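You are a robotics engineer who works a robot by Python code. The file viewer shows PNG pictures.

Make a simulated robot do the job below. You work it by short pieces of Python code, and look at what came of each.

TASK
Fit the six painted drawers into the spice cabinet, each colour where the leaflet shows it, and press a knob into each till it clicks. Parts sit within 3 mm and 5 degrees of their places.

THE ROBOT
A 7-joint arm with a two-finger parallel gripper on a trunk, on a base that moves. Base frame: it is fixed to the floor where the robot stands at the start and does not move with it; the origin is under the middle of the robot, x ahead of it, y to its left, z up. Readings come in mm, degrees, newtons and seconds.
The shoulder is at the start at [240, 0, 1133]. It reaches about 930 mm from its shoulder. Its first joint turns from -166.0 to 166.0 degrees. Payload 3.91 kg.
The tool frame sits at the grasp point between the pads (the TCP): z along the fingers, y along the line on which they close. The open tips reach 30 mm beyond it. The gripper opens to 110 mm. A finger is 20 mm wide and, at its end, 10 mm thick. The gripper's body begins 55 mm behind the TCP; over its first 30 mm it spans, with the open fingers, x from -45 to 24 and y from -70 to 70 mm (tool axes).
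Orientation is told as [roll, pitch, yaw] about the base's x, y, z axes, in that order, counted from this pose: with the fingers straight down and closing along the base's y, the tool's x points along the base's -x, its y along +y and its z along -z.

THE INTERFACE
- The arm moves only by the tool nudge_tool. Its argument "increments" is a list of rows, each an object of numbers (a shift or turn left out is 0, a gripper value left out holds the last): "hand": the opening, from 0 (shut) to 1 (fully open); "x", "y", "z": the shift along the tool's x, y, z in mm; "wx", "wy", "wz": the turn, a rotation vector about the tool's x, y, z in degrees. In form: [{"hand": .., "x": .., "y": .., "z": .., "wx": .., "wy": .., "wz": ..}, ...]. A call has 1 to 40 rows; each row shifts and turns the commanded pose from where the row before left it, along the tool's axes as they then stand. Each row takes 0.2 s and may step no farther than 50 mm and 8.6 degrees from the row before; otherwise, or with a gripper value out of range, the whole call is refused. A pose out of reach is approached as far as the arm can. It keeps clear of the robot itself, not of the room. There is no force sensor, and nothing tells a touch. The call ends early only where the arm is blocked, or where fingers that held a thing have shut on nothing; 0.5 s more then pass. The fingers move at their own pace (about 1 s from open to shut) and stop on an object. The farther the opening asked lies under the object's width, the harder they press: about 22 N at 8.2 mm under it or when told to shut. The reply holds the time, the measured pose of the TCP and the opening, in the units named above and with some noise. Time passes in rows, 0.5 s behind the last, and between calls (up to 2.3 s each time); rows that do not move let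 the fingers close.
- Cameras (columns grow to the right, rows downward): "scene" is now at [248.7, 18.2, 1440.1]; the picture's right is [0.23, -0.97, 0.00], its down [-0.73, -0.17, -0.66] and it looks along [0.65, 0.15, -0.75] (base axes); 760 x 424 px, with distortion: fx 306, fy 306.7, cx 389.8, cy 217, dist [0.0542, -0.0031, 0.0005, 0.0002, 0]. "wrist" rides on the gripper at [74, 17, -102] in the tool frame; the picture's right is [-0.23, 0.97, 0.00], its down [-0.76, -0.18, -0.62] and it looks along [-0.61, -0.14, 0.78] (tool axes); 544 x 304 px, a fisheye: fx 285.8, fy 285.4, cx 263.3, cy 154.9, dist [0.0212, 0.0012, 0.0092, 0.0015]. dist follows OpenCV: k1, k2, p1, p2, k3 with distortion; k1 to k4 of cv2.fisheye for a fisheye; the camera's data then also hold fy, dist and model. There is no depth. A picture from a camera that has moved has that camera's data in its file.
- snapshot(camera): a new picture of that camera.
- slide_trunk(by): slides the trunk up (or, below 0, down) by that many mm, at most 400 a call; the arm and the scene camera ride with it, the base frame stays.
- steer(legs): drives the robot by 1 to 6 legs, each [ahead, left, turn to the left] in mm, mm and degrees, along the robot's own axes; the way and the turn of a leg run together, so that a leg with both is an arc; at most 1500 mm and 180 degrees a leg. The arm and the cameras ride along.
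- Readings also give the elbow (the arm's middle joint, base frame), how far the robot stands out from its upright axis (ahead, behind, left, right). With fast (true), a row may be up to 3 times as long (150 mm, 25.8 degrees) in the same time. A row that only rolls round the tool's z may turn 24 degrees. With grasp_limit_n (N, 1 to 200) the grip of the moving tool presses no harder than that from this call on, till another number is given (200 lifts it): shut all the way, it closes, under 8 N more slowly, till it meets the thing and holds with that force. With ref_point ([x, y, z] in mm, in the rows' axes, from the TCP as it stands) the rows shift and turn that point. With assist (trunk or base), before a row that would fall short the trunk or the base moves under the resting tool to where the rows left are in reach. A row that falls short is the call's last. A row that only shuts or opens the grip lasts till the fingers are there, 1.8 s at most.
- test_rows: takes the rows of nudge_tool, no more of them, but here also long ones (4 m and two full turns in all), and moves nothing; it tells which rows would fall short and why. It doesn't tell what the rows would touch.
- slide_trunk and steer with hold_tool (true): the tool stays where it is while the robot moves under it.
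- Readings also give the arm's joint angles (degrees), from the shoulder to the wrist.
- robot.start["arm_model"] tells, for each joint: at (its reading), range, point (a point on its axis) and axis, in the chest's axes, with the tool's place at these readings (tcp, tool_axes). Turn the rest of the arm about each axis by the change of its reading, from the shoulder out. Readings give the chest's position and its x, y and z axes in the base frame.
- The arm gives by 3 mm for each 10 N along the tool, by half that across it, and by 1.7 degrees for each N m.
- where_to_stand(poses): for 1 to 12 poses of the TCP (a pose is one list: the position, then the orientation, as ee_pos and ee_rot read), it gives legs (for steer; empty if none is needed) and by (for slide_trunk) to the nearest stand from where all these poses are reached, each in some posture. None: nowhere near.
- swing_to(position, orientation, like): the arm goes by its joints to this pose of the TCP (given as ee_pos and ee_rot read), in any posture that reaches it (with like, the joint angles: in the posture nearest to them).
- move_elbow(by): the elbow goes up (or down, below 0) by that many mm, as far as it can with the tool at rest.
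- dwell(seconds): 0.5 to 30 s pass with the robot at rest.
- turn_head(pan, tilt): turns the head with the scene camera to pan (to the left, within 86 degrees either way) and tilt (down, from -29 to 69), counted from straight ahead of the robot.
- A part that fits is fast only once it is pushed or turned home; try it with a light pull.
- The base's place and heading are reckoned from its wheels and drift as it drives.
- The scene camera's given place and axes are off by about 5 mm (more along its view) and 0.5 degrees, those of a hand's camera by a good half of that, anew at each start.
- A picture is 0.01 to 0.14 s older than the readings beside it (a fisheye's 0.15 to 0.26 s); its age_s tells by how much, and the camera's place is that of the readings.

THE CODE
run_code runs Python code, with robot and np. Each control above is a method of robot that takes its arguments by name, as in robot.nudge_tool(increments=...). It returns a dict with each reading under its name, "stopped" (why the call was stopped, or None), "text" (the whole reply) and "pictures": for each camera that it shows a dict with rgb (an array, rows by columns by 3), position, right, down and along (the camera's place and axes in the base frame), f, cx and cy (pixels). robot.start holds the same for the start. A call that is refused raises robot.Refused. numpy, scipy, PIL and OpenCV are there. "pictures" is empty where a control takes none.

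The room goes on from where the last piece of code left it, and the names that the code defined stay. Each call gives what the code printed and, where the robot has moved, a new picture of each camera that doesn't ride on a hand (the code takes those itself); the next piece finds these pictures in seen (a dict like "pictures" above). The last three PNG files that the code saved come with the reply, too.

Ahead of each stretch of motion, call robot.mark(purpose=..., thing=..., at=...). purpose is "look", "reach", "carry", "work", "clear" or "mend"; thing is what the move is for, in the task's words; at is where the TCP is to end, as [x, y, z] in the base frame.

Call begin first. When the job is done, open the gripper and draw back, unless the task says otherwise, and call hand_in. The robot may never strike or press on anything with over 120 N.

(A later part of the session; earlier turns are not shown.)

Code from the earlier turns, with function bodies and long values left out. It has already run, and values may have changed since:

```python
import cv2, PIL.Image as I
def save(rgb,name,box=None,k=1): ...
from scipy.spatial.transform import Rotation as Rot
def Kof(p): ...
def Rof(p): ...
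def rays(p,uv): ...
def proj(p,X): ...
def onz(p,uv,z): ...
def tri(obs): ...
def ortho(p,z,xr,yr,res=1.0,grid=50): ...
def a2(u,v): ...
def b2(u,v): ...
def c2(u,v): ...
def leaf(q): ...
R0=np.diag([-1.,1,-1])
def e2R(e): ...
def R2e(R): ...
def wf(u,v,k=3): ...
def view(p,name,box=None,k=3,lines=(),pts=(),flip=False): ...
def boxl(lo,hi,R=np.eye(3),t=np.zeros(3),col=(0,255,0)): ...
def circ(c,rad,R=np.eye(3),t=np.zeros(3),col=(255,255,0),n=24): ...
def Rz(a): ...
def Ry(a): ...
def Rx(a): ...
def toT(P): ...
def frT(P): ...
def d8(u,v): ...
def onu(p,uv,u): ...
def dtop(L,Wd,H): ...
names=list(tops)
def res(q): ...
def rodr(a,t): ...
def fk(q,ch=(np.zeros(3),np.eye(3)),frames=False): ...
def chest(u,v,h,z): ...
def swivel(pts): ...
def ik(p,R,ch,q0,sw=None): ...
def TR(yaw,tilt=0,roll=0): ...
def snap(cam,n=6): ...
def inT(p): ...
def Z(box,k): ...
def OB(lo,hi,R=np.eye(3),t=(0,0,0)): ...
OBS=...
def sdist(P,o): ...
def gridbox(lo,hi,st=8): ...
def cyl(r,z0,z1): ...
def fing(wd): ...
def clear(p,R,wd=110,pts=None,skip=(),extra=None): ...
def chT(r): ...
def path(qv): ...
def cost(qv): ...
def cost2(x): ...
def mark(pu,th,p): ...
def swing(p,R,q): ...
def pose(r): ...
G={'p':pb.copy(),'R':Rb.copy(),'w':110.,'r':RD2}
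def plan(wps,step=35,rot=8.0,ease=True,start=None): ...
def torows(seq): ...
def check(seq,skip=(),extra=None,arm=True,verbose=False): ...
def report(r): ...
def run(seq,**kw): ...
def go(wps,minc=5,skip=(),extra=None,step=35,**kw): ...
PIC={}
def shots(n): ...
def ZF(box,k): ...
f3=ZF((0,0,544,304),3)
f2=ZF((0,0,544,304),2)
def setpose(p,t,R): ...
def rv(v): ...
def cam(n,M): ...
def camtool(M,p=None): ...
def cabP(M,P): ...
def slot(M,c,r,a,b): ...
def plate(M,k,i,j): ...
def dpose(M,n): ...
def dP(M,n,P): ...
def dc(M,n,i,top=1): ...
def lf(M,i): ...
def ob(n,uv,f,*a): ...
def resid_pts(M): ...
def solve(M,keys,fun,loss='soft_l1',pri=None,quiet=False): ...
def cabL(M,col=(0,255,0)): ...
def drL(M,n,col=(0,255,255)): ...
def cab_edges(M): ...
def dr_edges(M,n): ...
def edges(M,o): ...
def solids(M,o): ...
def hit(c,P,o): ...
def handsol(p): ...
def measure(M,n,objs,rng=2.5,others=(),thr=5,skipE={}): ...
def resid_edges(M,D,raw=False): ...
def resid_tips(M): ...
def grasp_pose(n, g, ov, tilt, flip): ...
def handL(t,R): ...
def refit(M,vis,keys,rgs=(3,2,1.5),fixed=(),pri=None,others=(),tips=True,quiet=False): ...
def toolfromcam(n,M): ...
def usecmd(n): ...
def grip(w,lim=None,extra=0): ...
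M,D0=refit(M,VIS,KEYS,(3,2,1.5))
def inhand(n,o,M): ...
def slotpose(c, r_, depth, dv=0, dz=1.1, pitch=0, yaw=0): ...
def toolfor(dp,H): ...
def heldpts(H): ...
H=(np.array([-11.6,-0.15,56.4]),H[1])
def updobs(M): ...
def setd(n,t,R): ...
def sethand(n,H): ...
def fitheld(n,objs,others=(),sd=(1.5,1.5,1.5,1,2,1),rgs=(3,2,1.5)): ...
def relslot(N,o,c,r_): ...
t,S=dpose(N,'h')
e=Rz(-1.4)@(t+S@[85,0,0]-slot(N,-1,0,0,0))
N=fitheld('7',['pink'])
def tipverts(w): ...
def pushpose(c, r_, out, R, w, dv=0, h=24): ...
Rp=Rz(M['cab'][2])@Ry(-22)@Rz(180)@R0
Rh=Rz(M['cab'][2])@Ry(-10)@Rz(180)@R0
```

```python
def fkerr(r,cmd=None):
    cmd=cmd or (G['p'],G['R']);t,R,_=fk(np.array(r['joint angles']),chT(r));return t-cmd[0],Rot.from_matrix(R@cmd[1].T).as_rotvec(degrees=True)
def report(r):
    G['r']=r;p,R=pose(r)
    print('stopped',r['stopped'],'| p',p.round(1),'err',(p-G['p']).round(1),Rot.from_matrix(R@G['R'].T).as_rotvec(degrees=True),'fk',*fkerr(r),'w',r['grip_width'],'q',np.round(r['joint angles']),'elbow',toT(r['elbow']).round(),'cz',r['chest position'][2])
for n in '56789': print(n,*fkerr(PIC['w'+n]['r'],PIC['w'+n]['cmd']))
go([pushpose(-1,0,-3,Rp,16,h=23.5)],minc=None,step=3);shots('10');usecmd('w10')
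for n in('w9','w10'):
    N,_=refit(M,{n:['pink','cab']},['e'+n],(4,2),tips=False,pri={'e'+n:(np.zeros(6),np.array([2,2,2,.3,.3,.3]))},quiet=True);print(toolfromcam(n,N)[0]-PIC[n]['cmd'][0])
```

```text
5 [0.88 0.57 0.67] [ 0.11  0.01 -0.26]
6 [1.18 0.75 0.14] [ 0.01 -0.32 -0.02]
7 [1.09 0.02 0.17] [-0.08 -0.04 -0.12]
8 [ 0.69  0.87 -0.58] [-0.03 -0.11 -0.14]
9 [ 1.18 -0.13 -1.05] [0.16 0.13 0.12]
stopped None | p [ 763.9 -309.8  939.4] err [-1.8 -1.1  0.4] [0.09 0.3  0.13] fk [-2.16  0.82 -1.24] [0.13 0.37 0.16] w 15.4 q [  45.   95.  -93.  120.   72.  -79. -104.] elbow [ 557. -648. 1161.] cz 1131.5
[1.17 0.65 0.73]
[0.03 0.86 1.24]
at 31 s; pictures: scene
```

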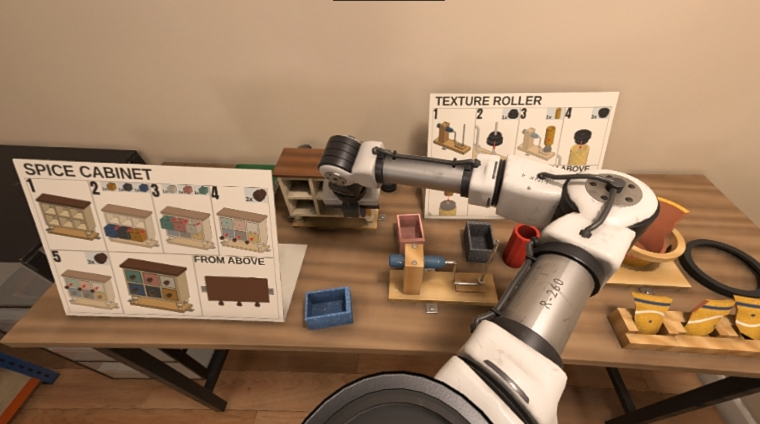

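```python
def drobs(*ns):
    for n in names+['green']: OBS.pop(n,None)
    for n in ns: OBS[n]=solids(M,n)[0]
drobs('grey','pink','blue','white')
pg,Rg=grasp_pose('grey',11,16,8,False);print(pg)
mark('reach','dark grey drawer',pg)
go([(G['p']+[-22,-6,10],Rp,16,20),((755,-470,965),TR(180,0),55),(pg+[-3,12,48],Rg,76),(pg+[0,0,34],Rg,76)],skip=[('fing','cab')]);shots('11');usecmd('w11')
def locate(n,o,others=()):
    global M
    m0=M[o].copy();N,D=refit(M,{'w'+n:[o]},[o],(5,3,1.5),tips=False,quiet=True,others=others);print(o,N[o],N[o]-m0,len(D[0][2]),np.std(resid_edges(N,D,True)[0]));return N[o]
g_=locate('11','grey');view(cam('w11',M),'a.png',k=2,lines=drL({**M,'grey':g_},'grey'),flip=True);view(cam('s11',M),'b.png',(260,135,400,255),7);check(plan([(pg,Rg)]))
```

```text
[ 780.21 -593.8   900.75]
11 rows; clearance [((15.2, 4), ('body', 'lid')), ((18.6, 4), ('body', 'cab')), ((19.5, 10), ('fing', 'grey')), ((27.0, 10), ('fing', 'red')), ((30.7, 10), ('cam', 'leaf2'))] q [  63.   94.  -94.   90.   98.  -94. -153.]
stopped None | p [ 781.2 -593.5  935.4] err [1.  0.3 0.6] [ 0.1  -0.2   0.24] fk [0.99 0.09 0.64] [ 0.09 -0.22  0.3 ] w 76.5 q [  64.   94.  -93.   90.   97.  -94. -153.] elbow [ 471. -722. 1152.] cz 1132.9
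grey [ 784.6  -595.45 -180.82] [-2.43 -1.59 -0.27] 126 0.3548075764235375
2 rows; clearance [((10.0, 0), ('fing', 'grey')), ((13.9, 1), ('cam', 'leaf2')), ((26.2, 1), ('body', 'red')), ((27.0, 0), ('fing', 'red')), ((29.7, 1), ('fing', 'table'))] q [  63.   91.  -95.   90.   95.  -92. -153.]
at 33 s; pictures: scene, a.png, b.png
```

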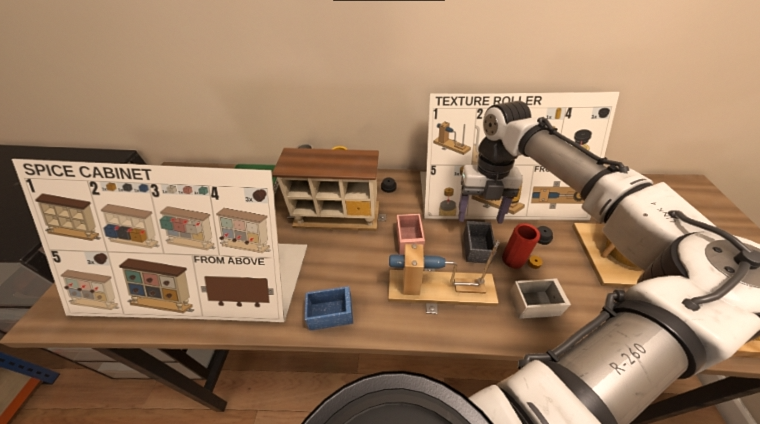

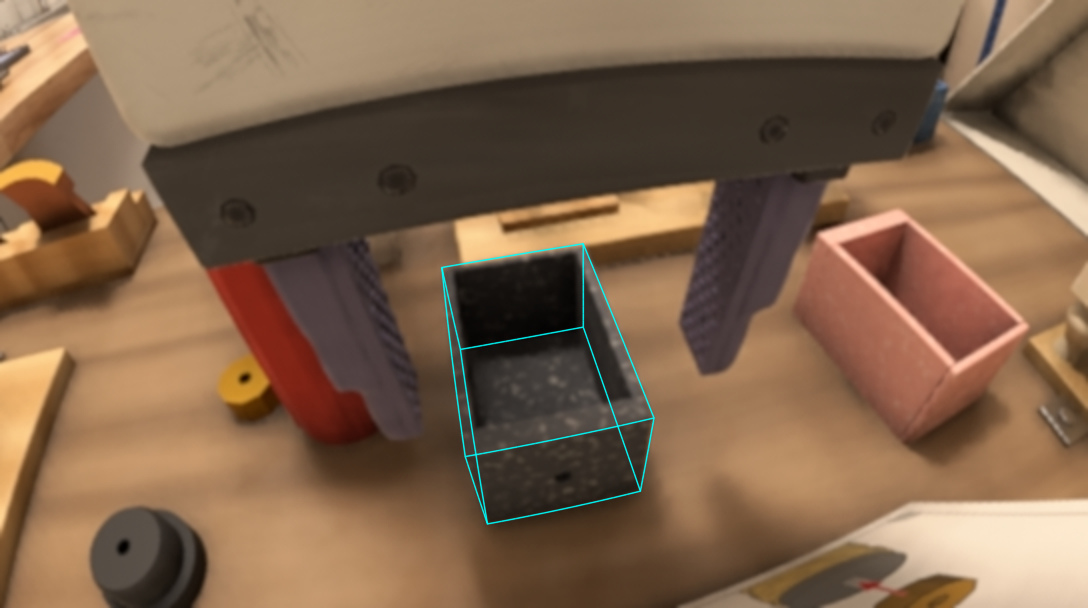

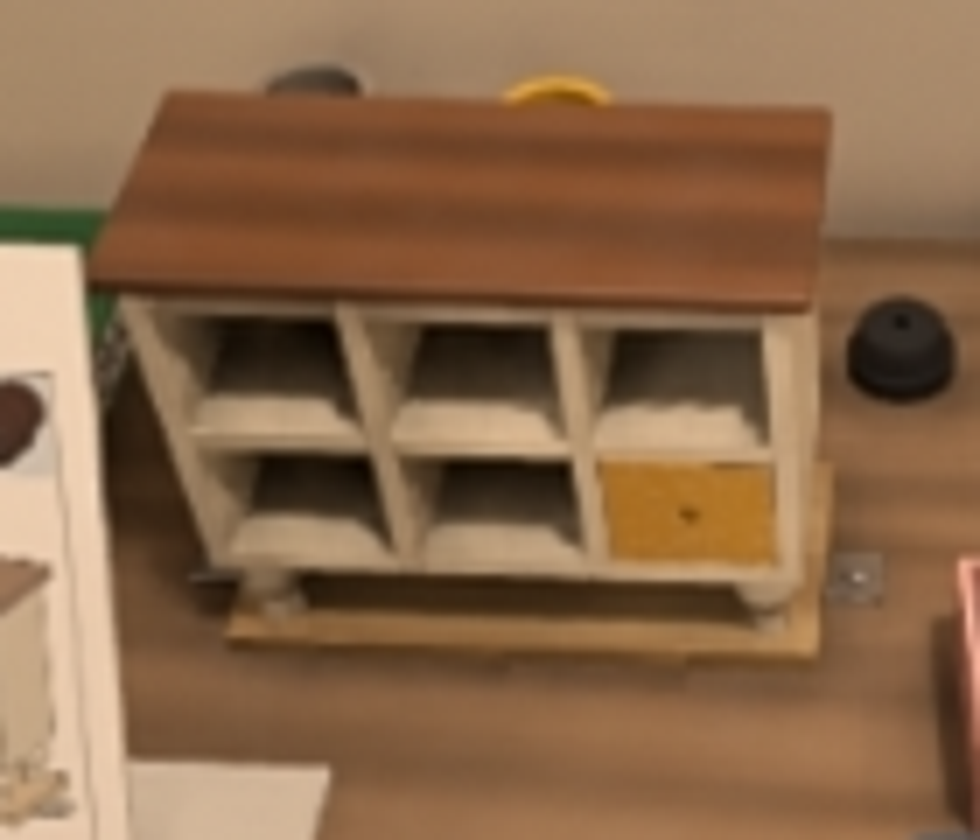

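```python
M['grey']=g_;setd('yellow',*slotpose(-1,0,85,dz=0))
def pick(o,n,*a):
    pg,Rg=grasp_pose(o,*a);go([(pg,Rg)],step=25);r=grip(0);shots(n);usecmd('w'+n)
    if abs(r['grip_width']-55.8)>1.2: raise RuntimeError('width')
    N={**M,o:locate(n,o)};H=inhand('w'+n,o,N);d,S=dpose(M,o);print('in hand',H[0],Rg.T@(d-pg),Rot.from_matrix(S.T@Rg@H[1]).as_rotvec(degrees=True));return H
H=pick('grey','12',11,16,8,False);drobs('pink','blue','white')
p1,R1=toolfor(slotpose(0,0,-5),H);print(p1);pg=G['p']
mark('carry','dark grey drawer',toolfor(slotpose(0,0,38),H)[0])
seq=plan([(pg+[-2,3,35],None),((745,-480,975),TR(110,8)),((705,-335,965),TR(35,8)),(p1+[-4,-25,0],TR(4,8)),(p1,R1,None,12)]);check(seq,[('held','table')],heldpts(H))
```

```text
3 rows; clearance [((8.4, 2), ('fing', 'grey')), ((16.0, 2), ('cam', 'leaf2')), ((23.7, 2), ('body', 'red')), ((24.0, 2), ('fing', 'red')), ((29.7, 2), ('fing', 'table'))] q [  64.   91.  -95.   90.   95.  -92. -153.]
stopped None | p [ 778.4 -595.6  900.8] err [ 0.6 -0.2  0. ] [ 0.19 -0.4  -0.  ] fk [1.54 0.33 0.17] [ 0.05 -0.2   0.06] w 76.5 q [  64.   91.  -95.   90.   95.  -92. -153.] elbow [ 472. -724. 1137.] cz 1133.6
stopped None | p [ 778.4 -595.6  901.1] err [ 0.6 -0.2  0.3] [ 0.19 -0.4  -0.  ] fk [1.25 0.24 0.8 ] [ 0.1  -0.28  0.06] w 56.0 q [  64.   91.  -95.   90.   95.  -92. -153.] elbow [ 472. -724. 1137.] cz 1133.6
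grey [ 784.86 -595.33 -180.42] [0.26 0.12 0.4 ] 64 0.40884841481740897
in hand [15.29 -0.07 60.52] [15.38  0.   60.4 ] [ 0.1 -0.2  0.4]
[ 698.3  -244.44  954.42]
27 rows; clearance [((-2.0, 19), ('held', 'cab')), ((0.9, 25), ('body', 'leaf')), ((18.6, 26), ('wr', 'leaf')), ((20.9, 16), ('held', 'pink')), ((22.2, 15), ('fing', 'post'))] q [ 36.  96. -90. 119.  87. -87.  82.]
at 36 s; pictures: scene
```

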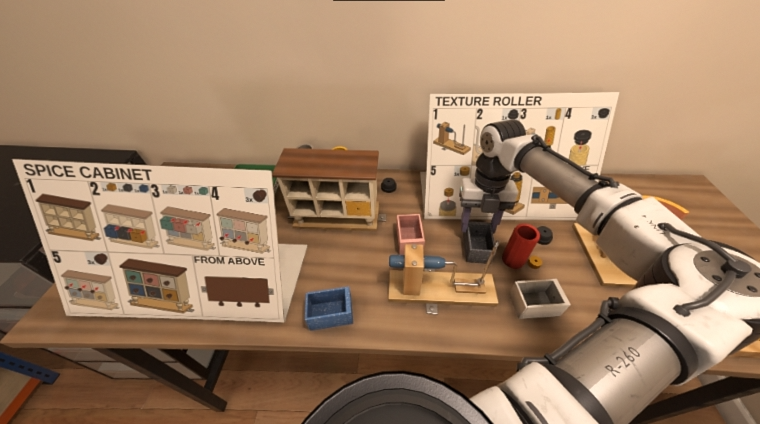

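```python
sv=OBS['leaf'];OBS['leaf']=OBS['rod']
N,D=refit(M,{n:['leaf'] for n in('s1','w1','w2','w3')},['leaf'],(6,3,2),tips=False,pri={'leaf':(M['leaf'],np.array([3,3,.5,5,1,1]))});OBS['leaf']=sv
print(lf(N,3),lf(M,3),[(d[0],len(d[2])) for d in D])
LL=[(lf(N,i),lf(N,(i+1)%4)) for i in range(4)]
a=view(cam('w3',M),None,(440,0,544,304),3,LL,flip=True);b=view(cam('w2',M),None,(400,0,544,304),3,LL,flip=True);c=view(cam('w9',M),None,(0,0,200,304),3,LL,flip=True);save(np.hstack([a,b,c]),'a.png')
t,R=PIC['s12']['cmd'];a=view(cam('s12',M),None,(440,110,540,240),7,handL(t,R));t,R=PIC['s2']['cmd'];b=view(cam('s2',M),None,(325,70,430,200),7,handL(t,R));save(np.hstack([a,b]),'b.png')
```

```text
rms 1.28 51
  leaf [ 537.57 -189.74    0.68  297.79   60.33    5.42] +- [0.64 0.18 0.11 1.13 0.11 0.96]
[ 684.96 -188.   1102.96] [ 685.02 -187.92 1103.43] [('s1', 18), ('w1', 12), ('w2', 9), ('w3', 6)]
at 36 s; pictures: a.png, b.png
```

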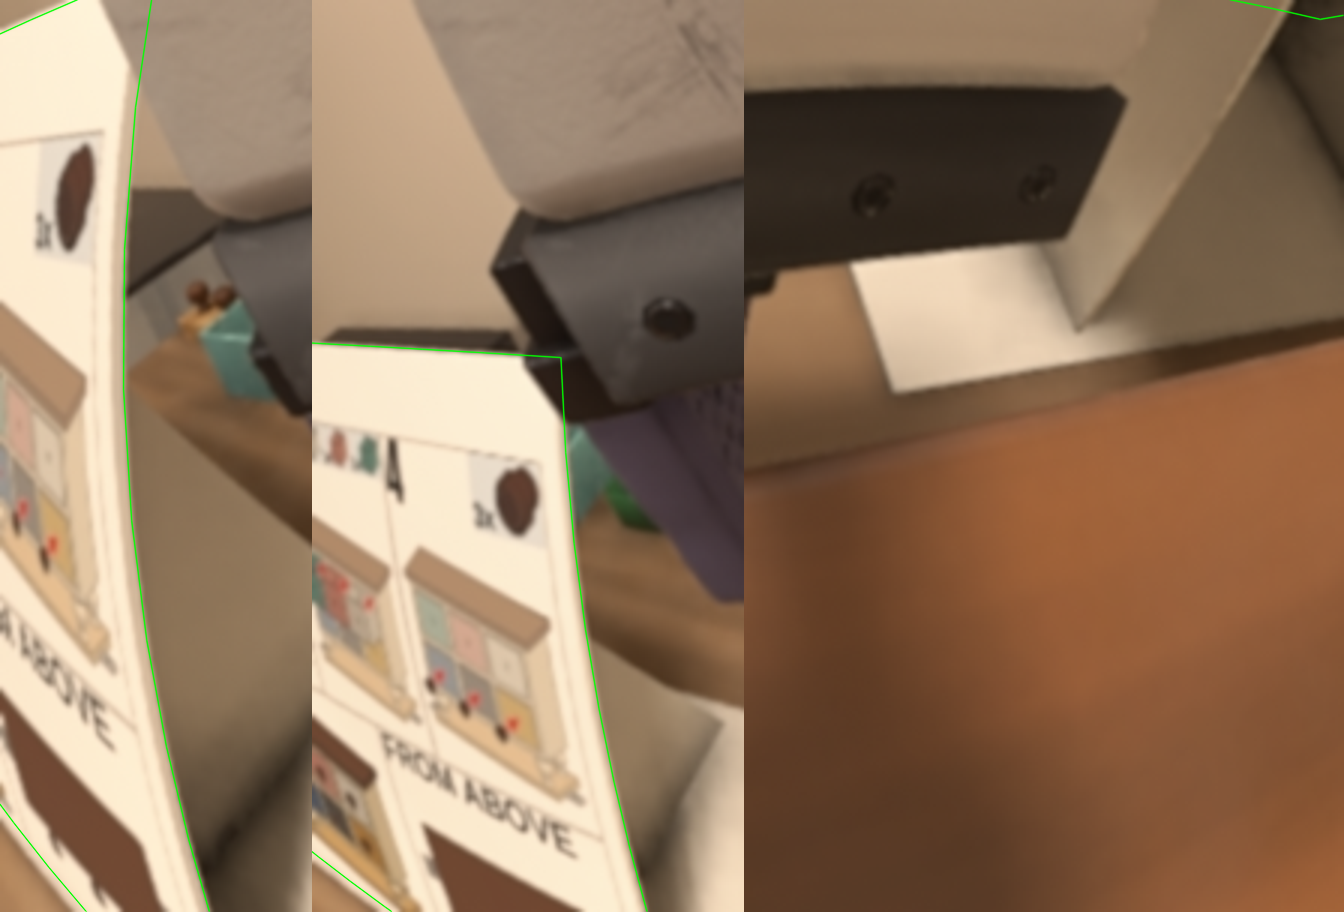

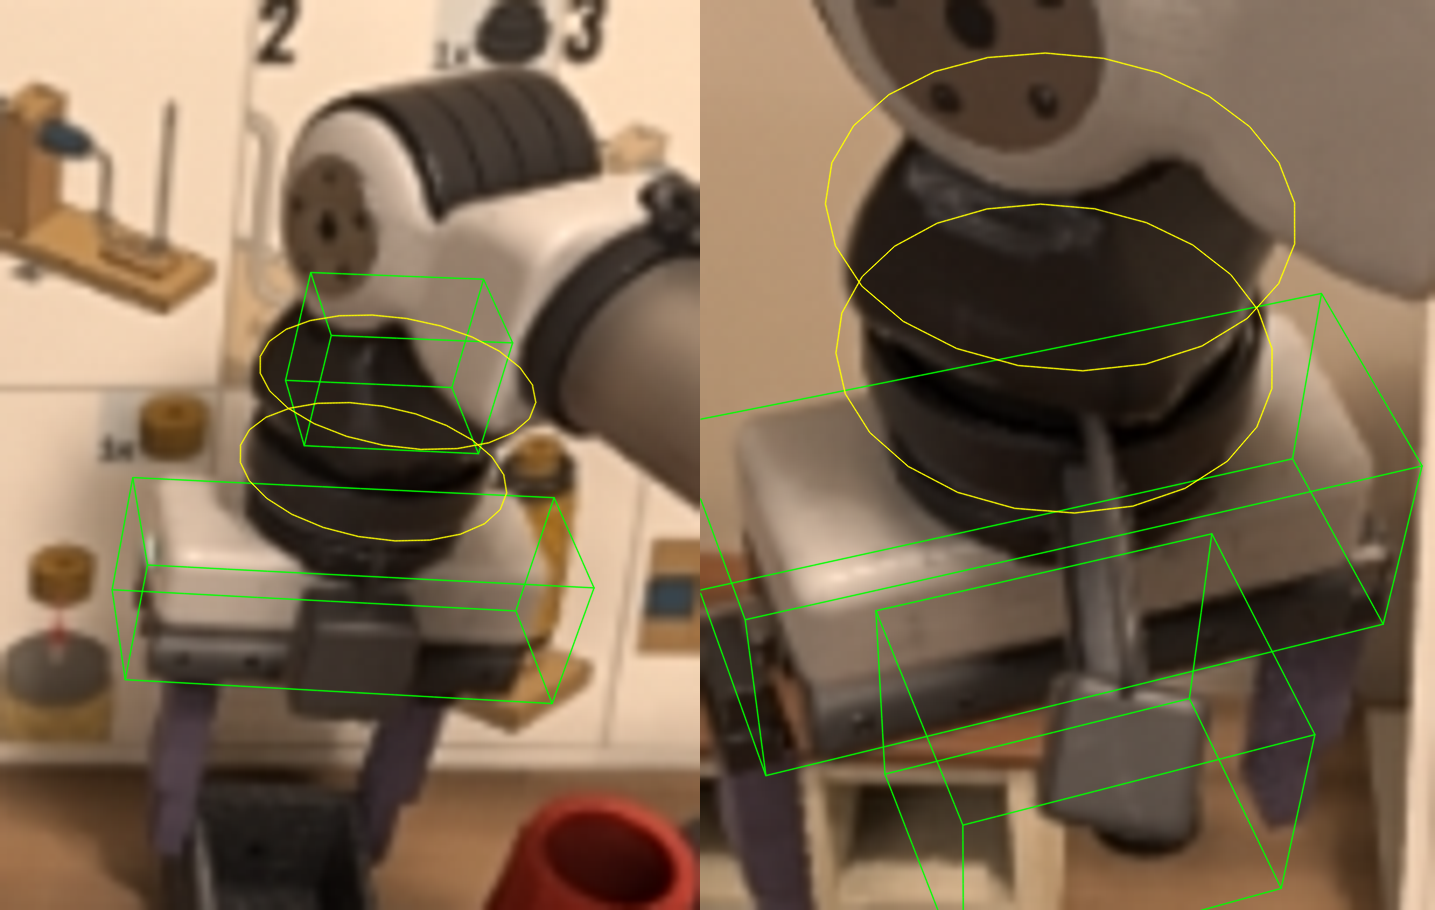

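```python
HP={'body':gridbox((-23,-57,-96),(23,57,-55),6),'bump':gridbox((-45,-20,-92),(-23,20,-55)),'cam':gridbox((62,3,-128),(98,35,-92)),'wr':np.r_[cyl(30,-96,-108),cyl(36,-110,-170)]}
c3=cam('w3',M);sp=onz(c3,[f3(405,620)],842)[0];print(sp,onz(cam('w9',M),[f2(913,218)],842))
d=rays(c3,[f3(135,388),f3(250,487)]);print(c3['position']+d*((sp[1]-c3['position'][1])/d[:,1])[:,None])
c9=cam('w8',M);d=rays(c9,[f2(1002,2),f2(990,115)]);print(c9['position']+d*((sp[1]-c9['position'][1])/d[:,1])[:,None])
p1,R1=toolfor(slotpose(0,0,-6,pitch=1.5),H)
go([(pg+[-2,3,35],None),((742,-480,975),TR(110,8)),((693,-335,965),TR(35,8)),(p1+[-4,-25,0],TR(4,6.5)),(p1,R1,None,12)],minc=4,extra=heldpts(H),skip=[('held','table')]);shots('13');usecmd('w13');sethand('h',H)
N=fitheld('13',['cab']);relslot(N,'h',0,0)
view(cam('w13',N),'a.png',k=2.5,lines=drL(N,'h')+cabL(N),flip=True);
```

```text
[ 714.67 -103.93  842.  ] [[ 716.45 -100.67  842.  ]]
[[ 670.36 -103.93  996.22]
 [ 687.7  -103.93  941.94]]
[[ 667.3  -103.93  994.81]
 [ 686.72 -103.93  949.11]]
27 rows; clearance [((4.7, 26), ('held', 'cab')), ((6.3, 26), ('body', 'leaf')), ((9.0, 15), ('fing', 'post')), ((20.5, 26), ('wr', 'leaf')), ((20.9, 16), ('held', 'pink'))] q [ 35.  96. -89. 117.  89. -87.  81.]
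stopped None | p [ 698.3 -243.7  956.1] err [-0.6  0.7 -0.3] [ 0.02 -0.3   0.28] fk [ 0.29  0.02 -0.5 ] [ 0.01 -0.31  0.3 ] w 56.0 q [ 35. 109. -97. 117.  97. -74.  80.] elbow [ 580. -582. 1244.] cz 1131.6
dh [ 0.39 -0.17 -0.99 -0.53  0.05 -0.15] tool vis-cmd [-0.49  0.37  0.07] [-0.17 -0.18  0.28] inhand [14.74 -0.39 61.63] [('w13', 'h', 60), ('w13', 'cab', 11), ('s13', 'h', 15), ('s13', 'cab', 11)]
h back [-5.53 -0.4   0.03] front [-90.5   -0.18   2.33] rpy [-0.53  1.55 -0.15]
at 42 s; pictures: scene, a.png
```

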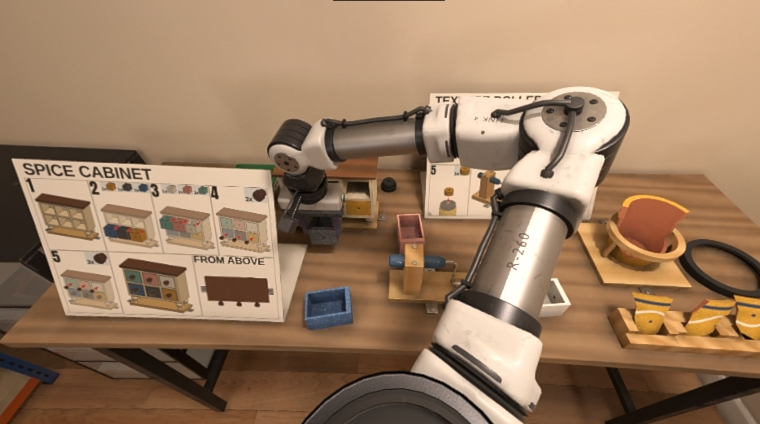

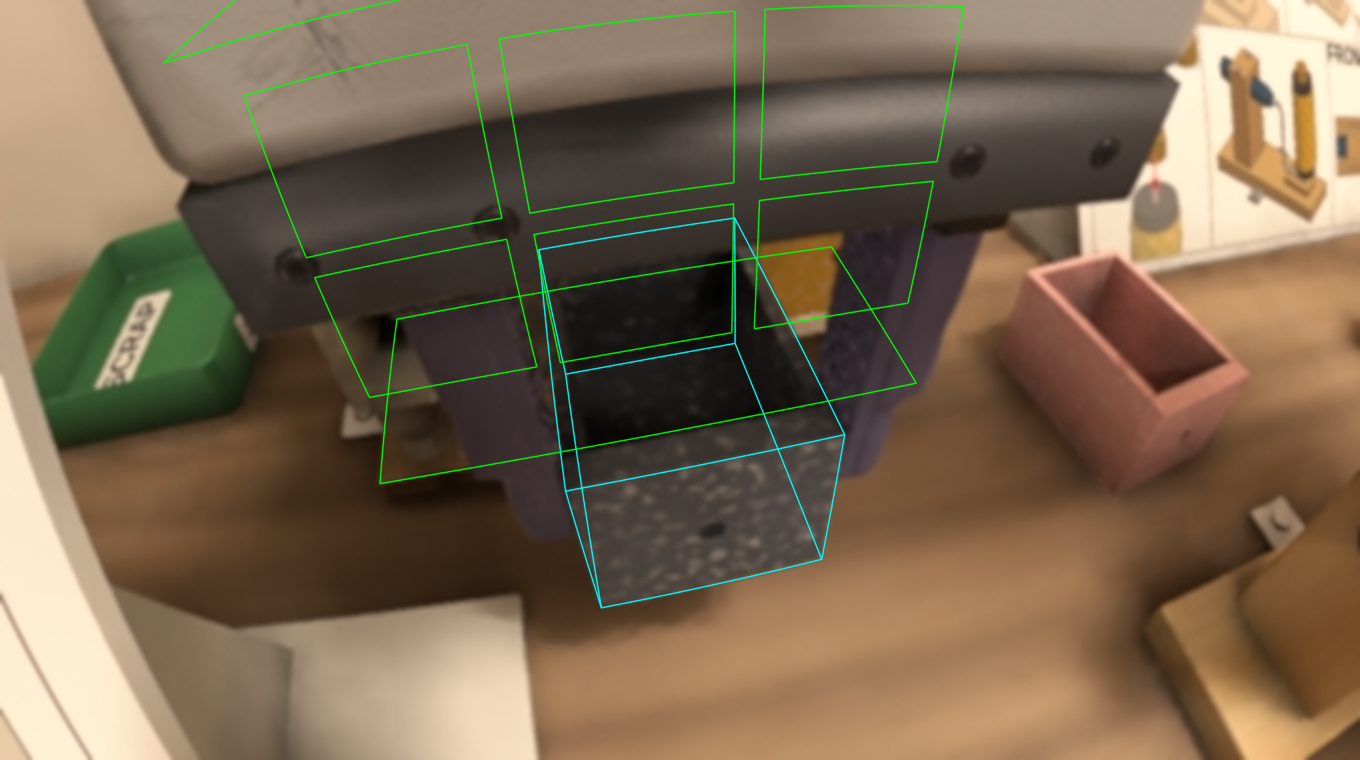

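```python
OBS['strut']=OB((-40,-4,0),(0,4,200),Ry(-16.5),(717,-102,842))
def slip(a,b,H,front=True):
    ct=camtool(M);Q=np.array([[0,24,4],[0,-24,4],[0,-24,47],[8,-24,48],[8,24,48],[0,24,47]] if front else [[-2,26,48],[-2,-26,48],[9,-22,48],[9,-22,12],[9,22,12],[9,22,48]])
    m=np.zeros((304,544),'uint8');cv2.fillPoly(m,[proj(ct,Q@H[1].T+H[0]).round().astype(np.int32)],255)
    def hp(n): g=np.log(PIC['w'+n]['rgb'].mean(2)+3).astype('f');return g-cv2.GaussianBlur(g,(0,0),3)
    cc,Wm=cv2.findTransformECC(hp(a),hp(b),np.eye(2,3,dtype='f'),cv2.MOTION_TRANSLATION,(3,50,1e-4),m,3);print('slip px',Wm[:,2],round(cc,2));return np.linalg.norm(Wm[:,2])
if slip('12','13',H)<1:
    go([toolfor(slotpose(0,0,5,dz=1.3,pitch=.5),H)],minc=None,step=4);shots('14');usecmd('w14');slip('13','14',H)
```

```text
slip px [-0.11 -0.33] 0.78
stopped None | p [ 708.1 -244.4  954.8] err [-0.7 -0.2 -0.5] [ 0.1  -0.1  -0.01] fk [-0.38 -0.24 -0.31] [ 0.02 -0.18 -0.07] w 56.0 q [ 34. 109. -98. 116.  96. -74.  80.] elbow [ 583. -581. 1242.] cz 1131.6
slip px [-0.01 -0.01] 1.0
at 43 s; pictures: scene
```

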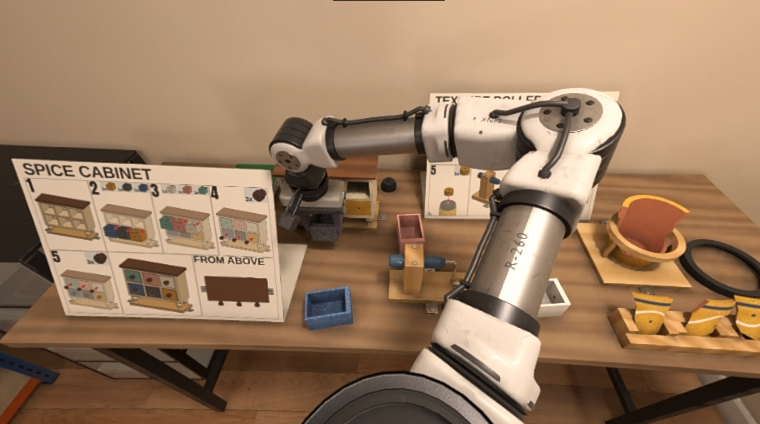

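```python
go([toolfor(slotpose(0,0,38,dz=1.6,pitch=-2),H)],minc=2,step=12)
Rc=Rz(M['cab'][2]);Rp=Rc@TR(0,31,16);Rh=Rc@TR(0,11,0)
def pushin(name,c,r_,out,Rh,Rp,w=16,hh=30,h0=21,dv=0,back=7,minc=1):
    mark('work',name,pushpose(c,r_,0,Rp,w,dv)[0])
    wp=[(*pushpose(c,r_,out+back,Rh,w,h=hh),68,16),(*pushpose(c,r_,out+back,Rp,w,dv,h=h0),w),(*pushpose(c,r_,out+2,Rp,w,dv,h=h0),w,3),(*pushpose(c,r_,3,Rp,w,dv,h=23.5),w,12)]
    if check(plan(wp,start=(G['p'],G['R'],68)))<minc: raise RuntimeError('clearance')
    grip(68);go(wp,minc=None);e0=fkerr(G['r'])[0]
    if abs(e0[0])>2.5: raise RuntimeError('resistance')
    go([pushpose(c,r_,-2.5,Rp,w,dv,h=23.5)],minc=None,step=3);print('gave',fkerr(G['r'])[0]-e0)
pushin('dark grey drawer',0,0,48,Rh,Rp);shots('15');usecmd('w15');setd('grey',*slotpose(0,0,85,dz=0))
view(cam('w15',M),'a.png',k=2.5,lines=cabL(M),flip=True);
```

```text
4 rows; clearance [((3.5, 3), ('bump', 'lid')), ((7.0, 3), ('bump', 'cab')), ((18.5, 0), ('body', 'leaf')), ((21.1, 0), ('wr', 'leaf')), ((21.7, 3), ('cam', 'leaf'))] q [ 33. 108. -99. 112.  94. -73.  78.]
stopped None | p [ 739.6 -243.2  952.2] err [0.4 0.3 0. ] [-0.02  0.1  -0.02] fk [-1.14 -1.49  0.55] [-0.02  0.15 -0.04] w 56.0 q [ 33. 108. -99. 112.  94. -73.  78.] elbow [ 587. -577. 1241.] cz 1133.4
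12 rows; clearance [((2.7, 11), ('fing', 'cab')), ((11.0, 2), ('body', 'leaf')), ((13.1, 11), ('bump', 'lid')), ((16.5, 11), ('bump', 'cab')), ((20.7, 1), ('wr', 'leaf'))] q [  43.  106. -104.  126.   61.  -54.  100.]
stopped None | p [ 739.7 -243.1  952.2] err [0.6 0.3 0. ] [-0.11  0.1   0.06] fk [-0.75 -0.98  1.19] [0.03 0.01 0.02] w 68.0 q [ 33. 108. -99. 112.  94. -73.  78.] elbow [ 587. -577. 1241.] cz 1133.4
stopped None | p [ 755.7 -248.6  935.4] err [1.  0.3 0.7] [ 0.09 -0.04  0.14] fk [-0.23 -0.86  0.43] [ 0.09  0.08 -0.01] w 15.8 q [  43.  104. -103.  126.   61.  -55.   99.] elbow [ 560. -631. 1214.] cz 1133.4
stopped None | p [ 759.1 -248.1  934.1] err [-1.1  0.6 -0.6] [ 0.03  0.17 -0.01] fk [-2.9  -0.51  0.67] [0.01 0.17 0.14] w 15.8 q [  43.  104. -103.  125.   61.  -55.   98.] elbow [ 561. -633. 1215.] cz 1133.5
gave [-2.68  0.35  0.24]
at 48 s; pictures: scene, a.png
```

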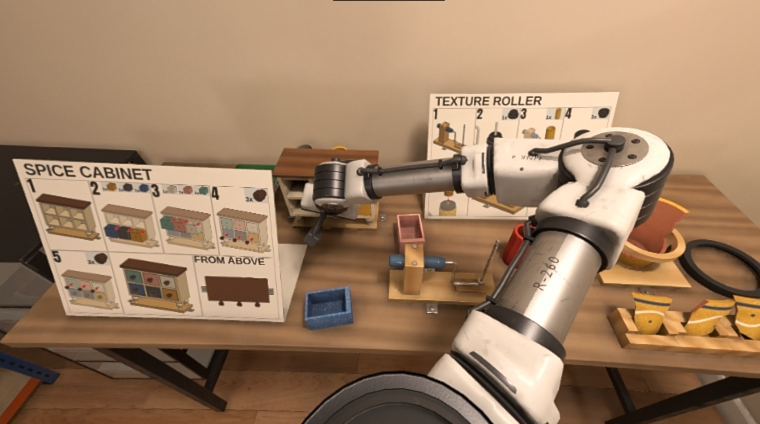

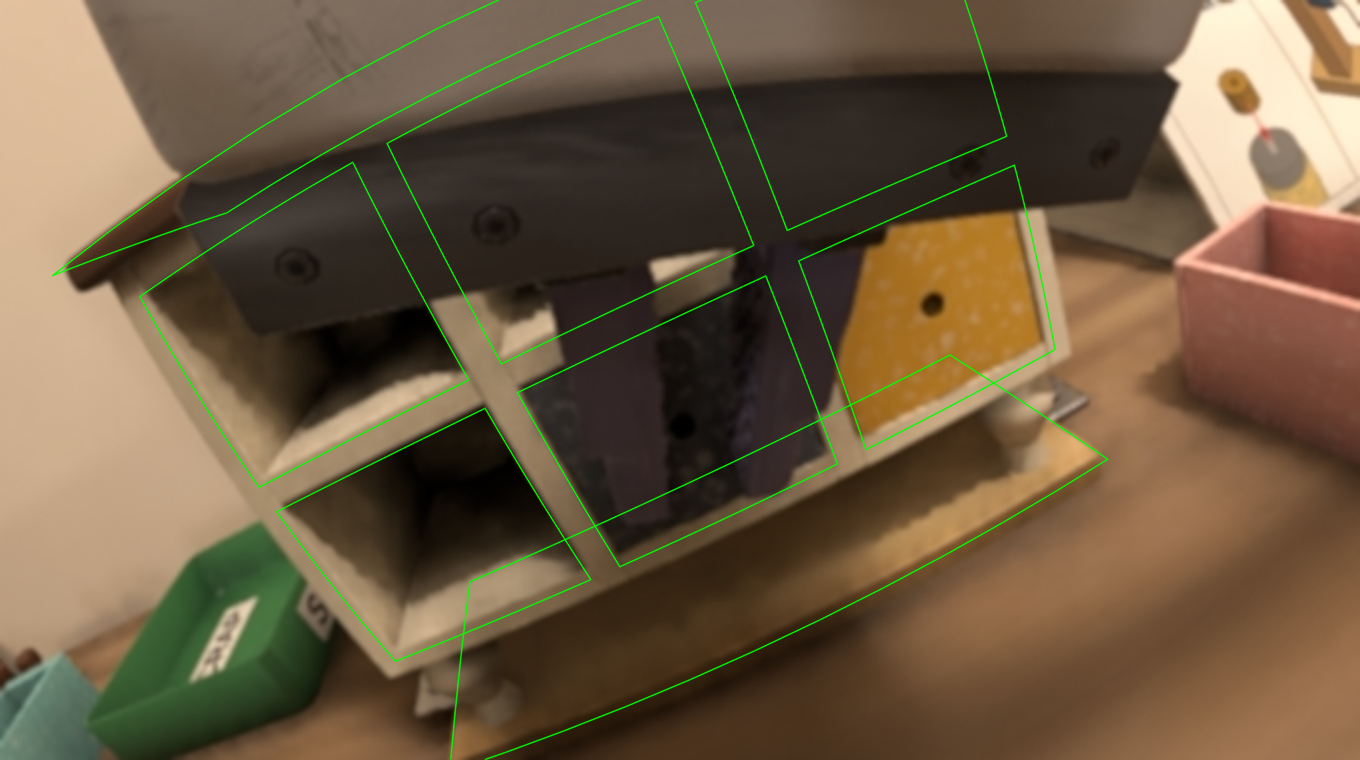

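```python
drobs('pink','white')
def Hof(o,*a): pg,Rg=grasp_pose(o,*a);d,S=dpose(M,o);return Rg.T@(d-pg),Rg.T@S
for g,ov,tl in[(11,16,-8),(11,16,-10),(14,16,-8),(18,16,-6),(14,12,-8),(20,10,-5),(32,8,0)]:
    H=Hof('blue',g,ov,tl,True);a=clear(*toolfor(slotpose(1,0,-6,pitch=1.5),H),56)[:2]
    dm=max(d for d in range(0,60) if clear(*toolfor(slotpose(1,0,d,dz=1.7,pitch=-2.5),H),56,skip=[(k,'leaf') for k in('wr','wj','body','bump')])[0][0]>2)
    print(g,ov,tl,a,dm,clear(*toolfor(slotpose(1,0,dm,dz=1.7,pitch=-2.5),H),56)[:3])
pg,Rg=grasp_pose('blue',12,16,-8,True)
for dy in(0,4): check(plan([((700,-295,960),TR(-15,20,5)),((590,-310,955),TR(-62,0)),(pg+[0,0,34],Rz(dy)@Rg,76),(pg,Rz(dy)@Rg)]))
```

```text
11 16 -8 [(6.0, 'wr', 'leaf'), (13.7, 'bump', 'leaf')] 38 [(2.1, 'body', 'lid'), (5.6, 'body', 'cab'), (14.0, 'fing', 'lid')]
11 16 -10 [(11.8, 'wr', 'leaf'), (12.0, 'cam', 'cab')] 34 [(3.0, 'body', 'lid'), (6.0, 'body', 'cab'), (15.2, 'fing', 'lid')]
14 16 -8 [(9.0, 'wr', 'leaf'), (16.1, 'cam', 'cab')] 35 [(2.1, 'body', 'lid'), (5.6, 'body', 'cab'), (13.9, 'fing', 'lid')]
18 16 -6 [(6.8, 'wr', 'leaf'), (16.4, 'bump', 'leaf')] 34 [(2.2, 'body', 'lid'), (5.7, 'body', 'cab'), (13.7, 'fing', 'lid')]
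14 12 -8 [(8.3, 'wr', 'leaf'), (14.4, 'bump', 'leaf')] 35 [(2.4, 'body', 'lid'), (5.8, 'body', 'cab'), (13.9, 'fing', 'lid')]
20 10 -5 [(5.5, 'wr', 'leaf'), (13.7, 'bump', 'leaf')] 34 [(2.4, 'body', 'lid'), (5.8, 'body', 'cab'), (13.4, 'fing', 'lid')]
32 8 0 [(2.7, 'wr', 'leaf'), (15.4, 'bump', 'leaf')] 37 [(2.2, 'body', 'cab'), (2.2, 'body', 'lid'), (5.5, 'fing', 'lid')]
13 [ 565. -303.  901.] [  34.  124. -112.  139.   99.  -59.  172.] 2.5
14 rows; clearance [((8.0, 0), ('fing', 'cab')), ((15.7, 0), ('bump', 'lid')), ((19.1, 0), ('bump', 'cab')), ((29.7, 13), ('fing', 'table')), ((32.9, 0), ('body', 'lid'))] q [  34.  124. -112.  139.   99.  -59.  172.]
13 rows; clearance [((8.5, 0), ('fing', 'cab')), ((16.0, 0), ('bump', 'lid')), ((19.5, 0), ('bump', 'cab')), ((29.7, 12), ('fing', 'table')), ((33.2, 0), ('body', 'lid'))] q [  40.  105. -102.  140.   90.  -79.  171.]
at 48 s; pictures: none, as the robot has not moved
```

```python
def turned(o,dy,g=12):
    t,R=dpose(M,o);c=t+R@[g,0,0];t2=c-Rz(dy)@R@[g,0,0];return np.r_[t2[:2],M[o][2]+dy]
M['b7']=turned('blue',7);pg,Rg=grasp_pose('b7',12,16,-8,True)
mark('reach','blue drawer',pg)
go([(G['p']+[-20,-6,4],None,16,20),((690,-298,958),TR(-15,20,5),30),((590,-310,952),TR(-58,0),70),(pg+[0,0,34],Rg,76)],skip=[('fing','cab')]);shots('16');usecmd('w16')
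b_=locate('16','blue');view(cam('w16',M),'a.png',k=2,lines=drL({**M,'blue':b_},'blue'),flip=True);
```

```text
13 rows; clearance [((16.5, 0), ('bump', 'lid')), ((20.0, 0), ('bump', 'cab')), ((35.4, 0), ('body', 'lid')), ((38.8, 1), ('body', 'leaf')), ((38.9, 0), ('body', 'cab'))] q [ 42. 108. -96. 140.  95. -81. 167.]
stopped None | p [ 565.2 -303.5  933.7] err [ 1.  -0.4 -1.1] [ 0.07 -0.19  0.22] fk [-0.69 -0.75  0.54] [ 0.04 -0.04  0.22] w 76.7 q [ 42. 108. -96. 140.  96. -80. 166.] elbow [ 558. -624. 1240.] cz 1133.2
blue [ 567.33 -319.29  102.72] [-0.98 -0.57 -0.2 ] 74 0.22598075516626434
at 52 s; pictures: scene, a.png
```

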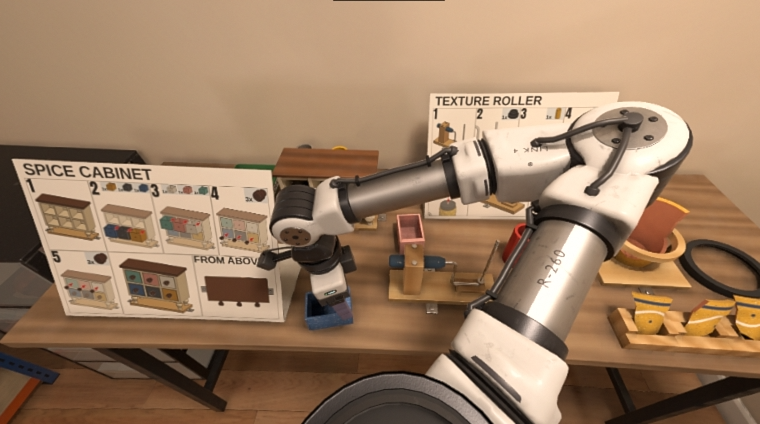

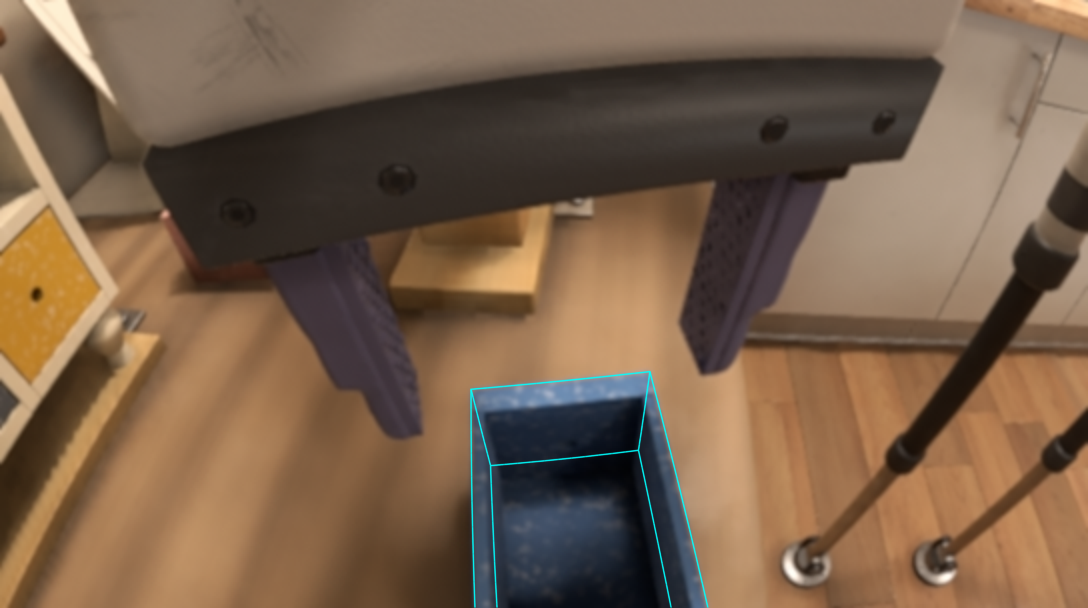

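```python
print(onz(cam('w16',M),[f2(806,570),f2(940,570)],0))
M['blue']=b_;M['blue']=turned('blue',3)
H=pick('blue','17',12,16,-8,True);pg=G['p']
def TF(yaw,tilt,roll=0): return Rx(roll)@Rz(yaw)@Ry(-tilt)@Rz(180)@R0
p1,R1=toolfor(slotpose(1,0,-6,pitch=1.5),H);print(p1)
wp=[(pg+[3,-1,22],TF(110,-8)),((600,-297,945),TF(200,-8)),((650,-285,956),TF(290,-9)),((p1[0]-4,-268,p1[2]),TF(356,-9.5)),(p1+[.5,-45,0],R1),(p1,R1,None,20)]
check(plan(wp),[('held','table')],heldpts(H))
view(cam('w17',M),'a.png',k=2,lines=drL(M,'blue'),flip=True);
```

```text
[[ 161.73 -577.25    0.  ]
 [-131.98 -562.96    0.  ]]
3 rows; clearance [((29.7, 2), ('fing', 'table')), ((38.9, 2), ('cam', 'leaf')), ((53.5, 2), ('bump', 'post')), ((66.1, 2), ('body', 'leaf')), ((75.3, 2), ('body', 'post'))] q [  38.  113. -105.  140.   93.  -71.  172.]
stopped None | p [ 563.8 -303.4  899.7] err [ 0.3  0.1 -1.1] [0.07 0.12 0.07] fk [-0.75 -0.78  0.19] [-0.02  0.03  0.01] w 76.7 q [  40.  106. -102.  140.   90.  -79.  172.] elbow [ 566. -617. 1223.] cz 1133.1
stopped None | p [ 564.3 -303.4  899.7] err [ 0.8  0.2 -1.1] [0.07 0.12 0.17] fk [-1.06 -0.52 -0.06] [0.04 0.12 0.11] w 56.2 q [  40.  105. -102.  140.   90.  -79.  172.] elbow [ 566. -617. 1223.] cz 1133.1
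blue [ 568.01 -320.39  105.06] [ 0.07 -1.26 -0.65] 70 0.35471730910583454
in hand [-8.7  -0.44 63.5 ] [-7.4  0.  63.6] [-0.05  0.05 -0.74]
[ 707.79 -178.84  955.82]
36 rows; clearance [((4.6, 34), ('held', 'cab')), ((8.1, 35), ('wr', 'leaf')), ((15.5, 35), ('bump', 'leaf')), ((15.8, 31), ('cam', 'cab')), ((15.8, 31), ('cam', 'lid'))] q [  21.  106. -100.   99.  114.  -81. -109.]
at 54 s; pictures: scene, a.png
```

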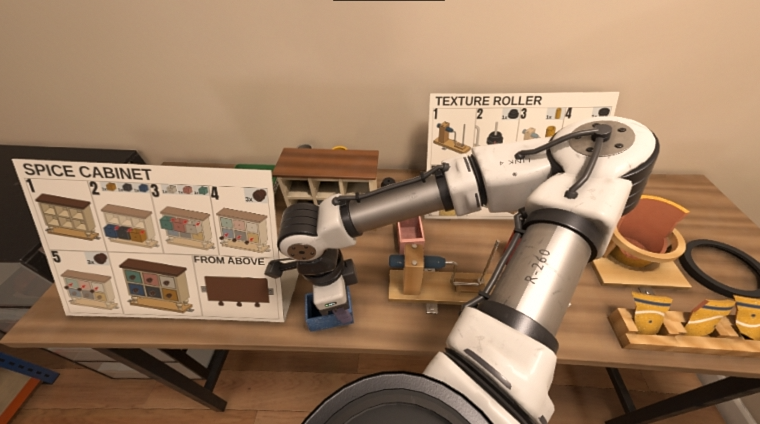

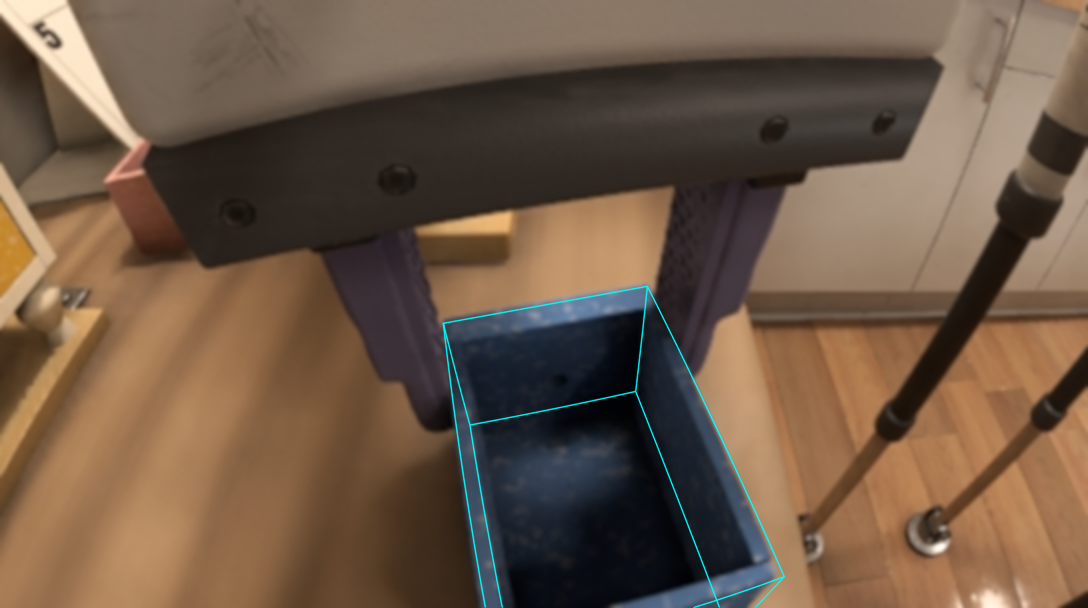

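```python
mark('carry','blue drawer',toolfor(slotpose(1,0,35),H)[0])
go(wp[:3]+[((p1[0]-8,-275,p1[2]),TF(345,-9.5)),(p1+[0,-70,0],R1,None,15)],minc=4,skip=[('held','table')],extra=heldpts(H));shots('18');usecmd('w18');sethand('h',H)
N=fitheld('18',['cab','pink'],others=['grey','yellow']);relslot(N,'h',1,0)
view(cam('w18',M),'a.png',k=2,lines=drL(M,'h')+cabL(M)[24:25],flip=True);t,R=G['p'],G['R'];view(cam('s18',M),'b.png',(240,110,400,270),6,drL(M,'h'));
```

```text
34 rows; clearance [((6.3, 32), ('held', 'cab')), ((15.8, 31), ('cam', 'cab')), ((15.8, 31), ('cam', 'lid')), ((25.3, 17), ('held', 'post')), ((30.2, 30), ('body', 'lid'))] q [  31.  106.  -99.  105.  113.  -81. -113.]
stopped None | p [ 708.4 -248.8  956. ] err [0.6 0.1 0.2] [-0.27  0.04 -0.01] fk [0.71 0.57 0.8 ] [-0.15 -0.02 -0.13] w 56.2 q [  32.   94.  -89.  105.  103.  -94. -109.] elbow [ 602. -579. 1158.] cz 1131.0
dh [ 2.44 -0.54  1.13 -0.48 -1.2   0.09] tool vis-cmd [1.24 0.02 0.94] [-0.18  0.02 -0.1 ] inhand [-7.54 -0.   63.13] [('w18', 'h', 36), ('w18', 'cab', 7), ('s18', 'h', 14), ('s18', 'cab', 21)]
h back [ -5.18 -70.44   4.01] front [-90.18 -70.57   4.46] rpy [-0.48  0.3   0.09]
at 61 s; pictures: scene, a.png, b.png
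```

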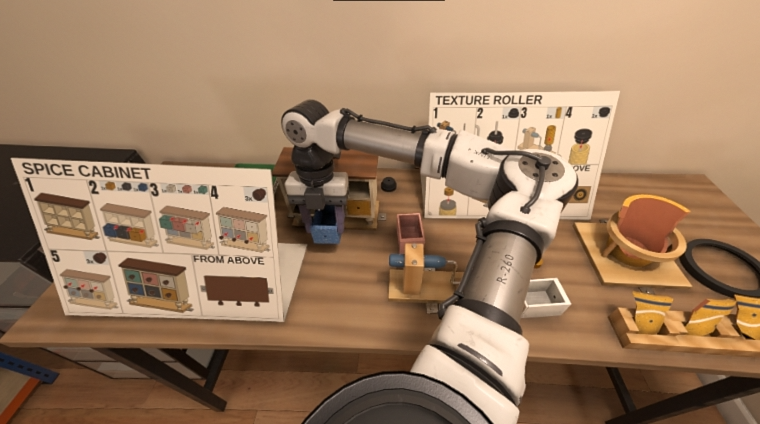

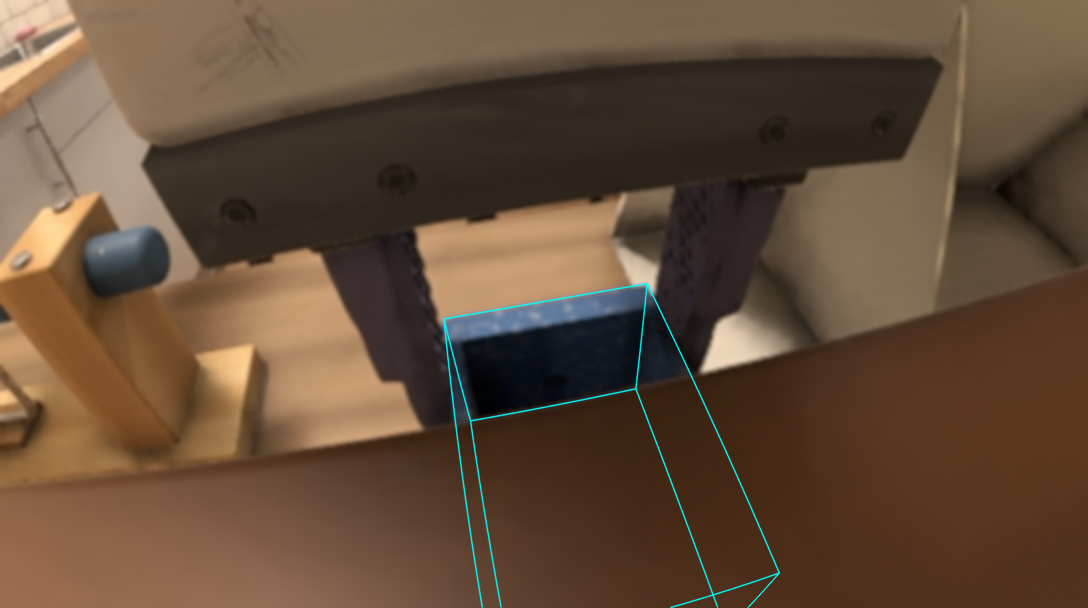

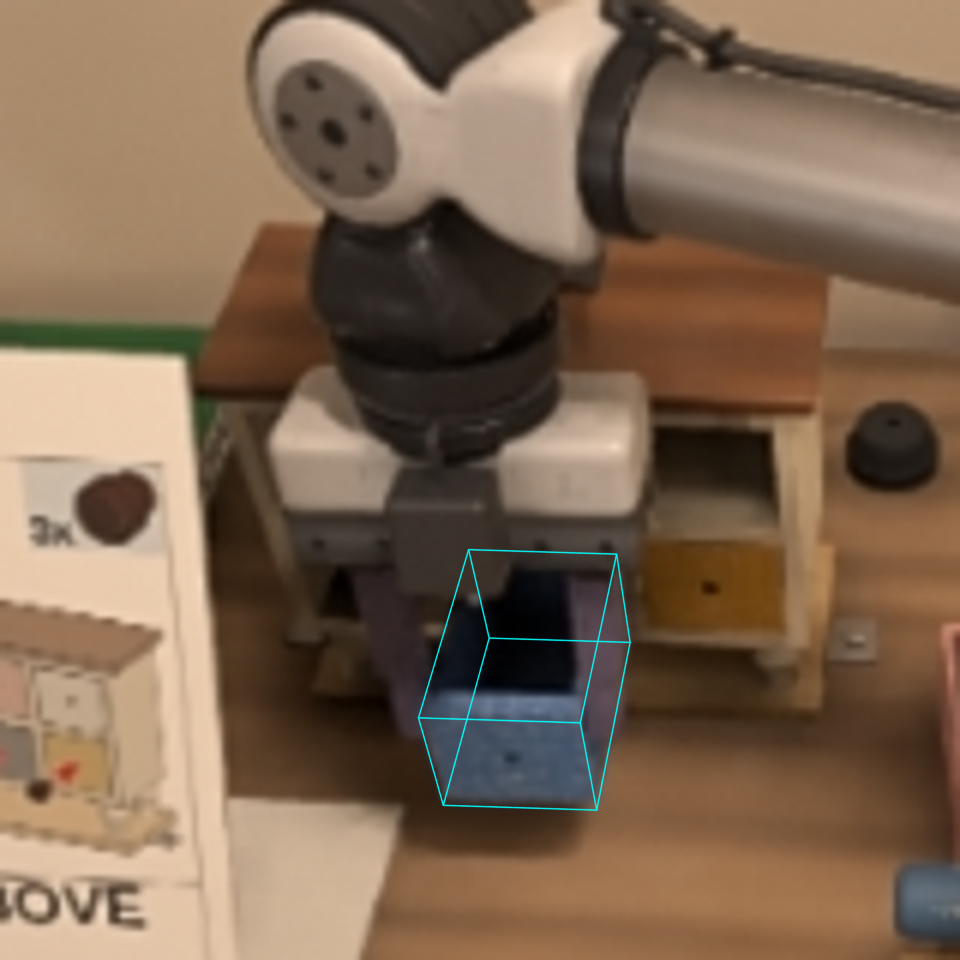

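```python
Hn=Hof('blue',12,16,-8,True)
def hv(n,H,box=(170,70,350,180),k=6):
    ct=camtool(M,PIC['w'+n]);L=boxl((0,-28.1,0),(85,28.1,48.2),H[1],H[0],(0,255,255))+boxl((8.7,-24.3,4),(81,24.3,48.2),H[1],H[0],(0,255,0))
    ct['rgb']=(255*(ct['rgb']/255.)**.55).astype('uint8');return view(ct,None,box,k,L,[H[1]@[8.7,0,24]+H[0],H[1]@[0,0,24]+H[0]],flip=True)
save(np.vstack([hv('17',Hn),hv('18',Hn)]),'a.png')
```

```text
at 61 s; pictures: a.png
```

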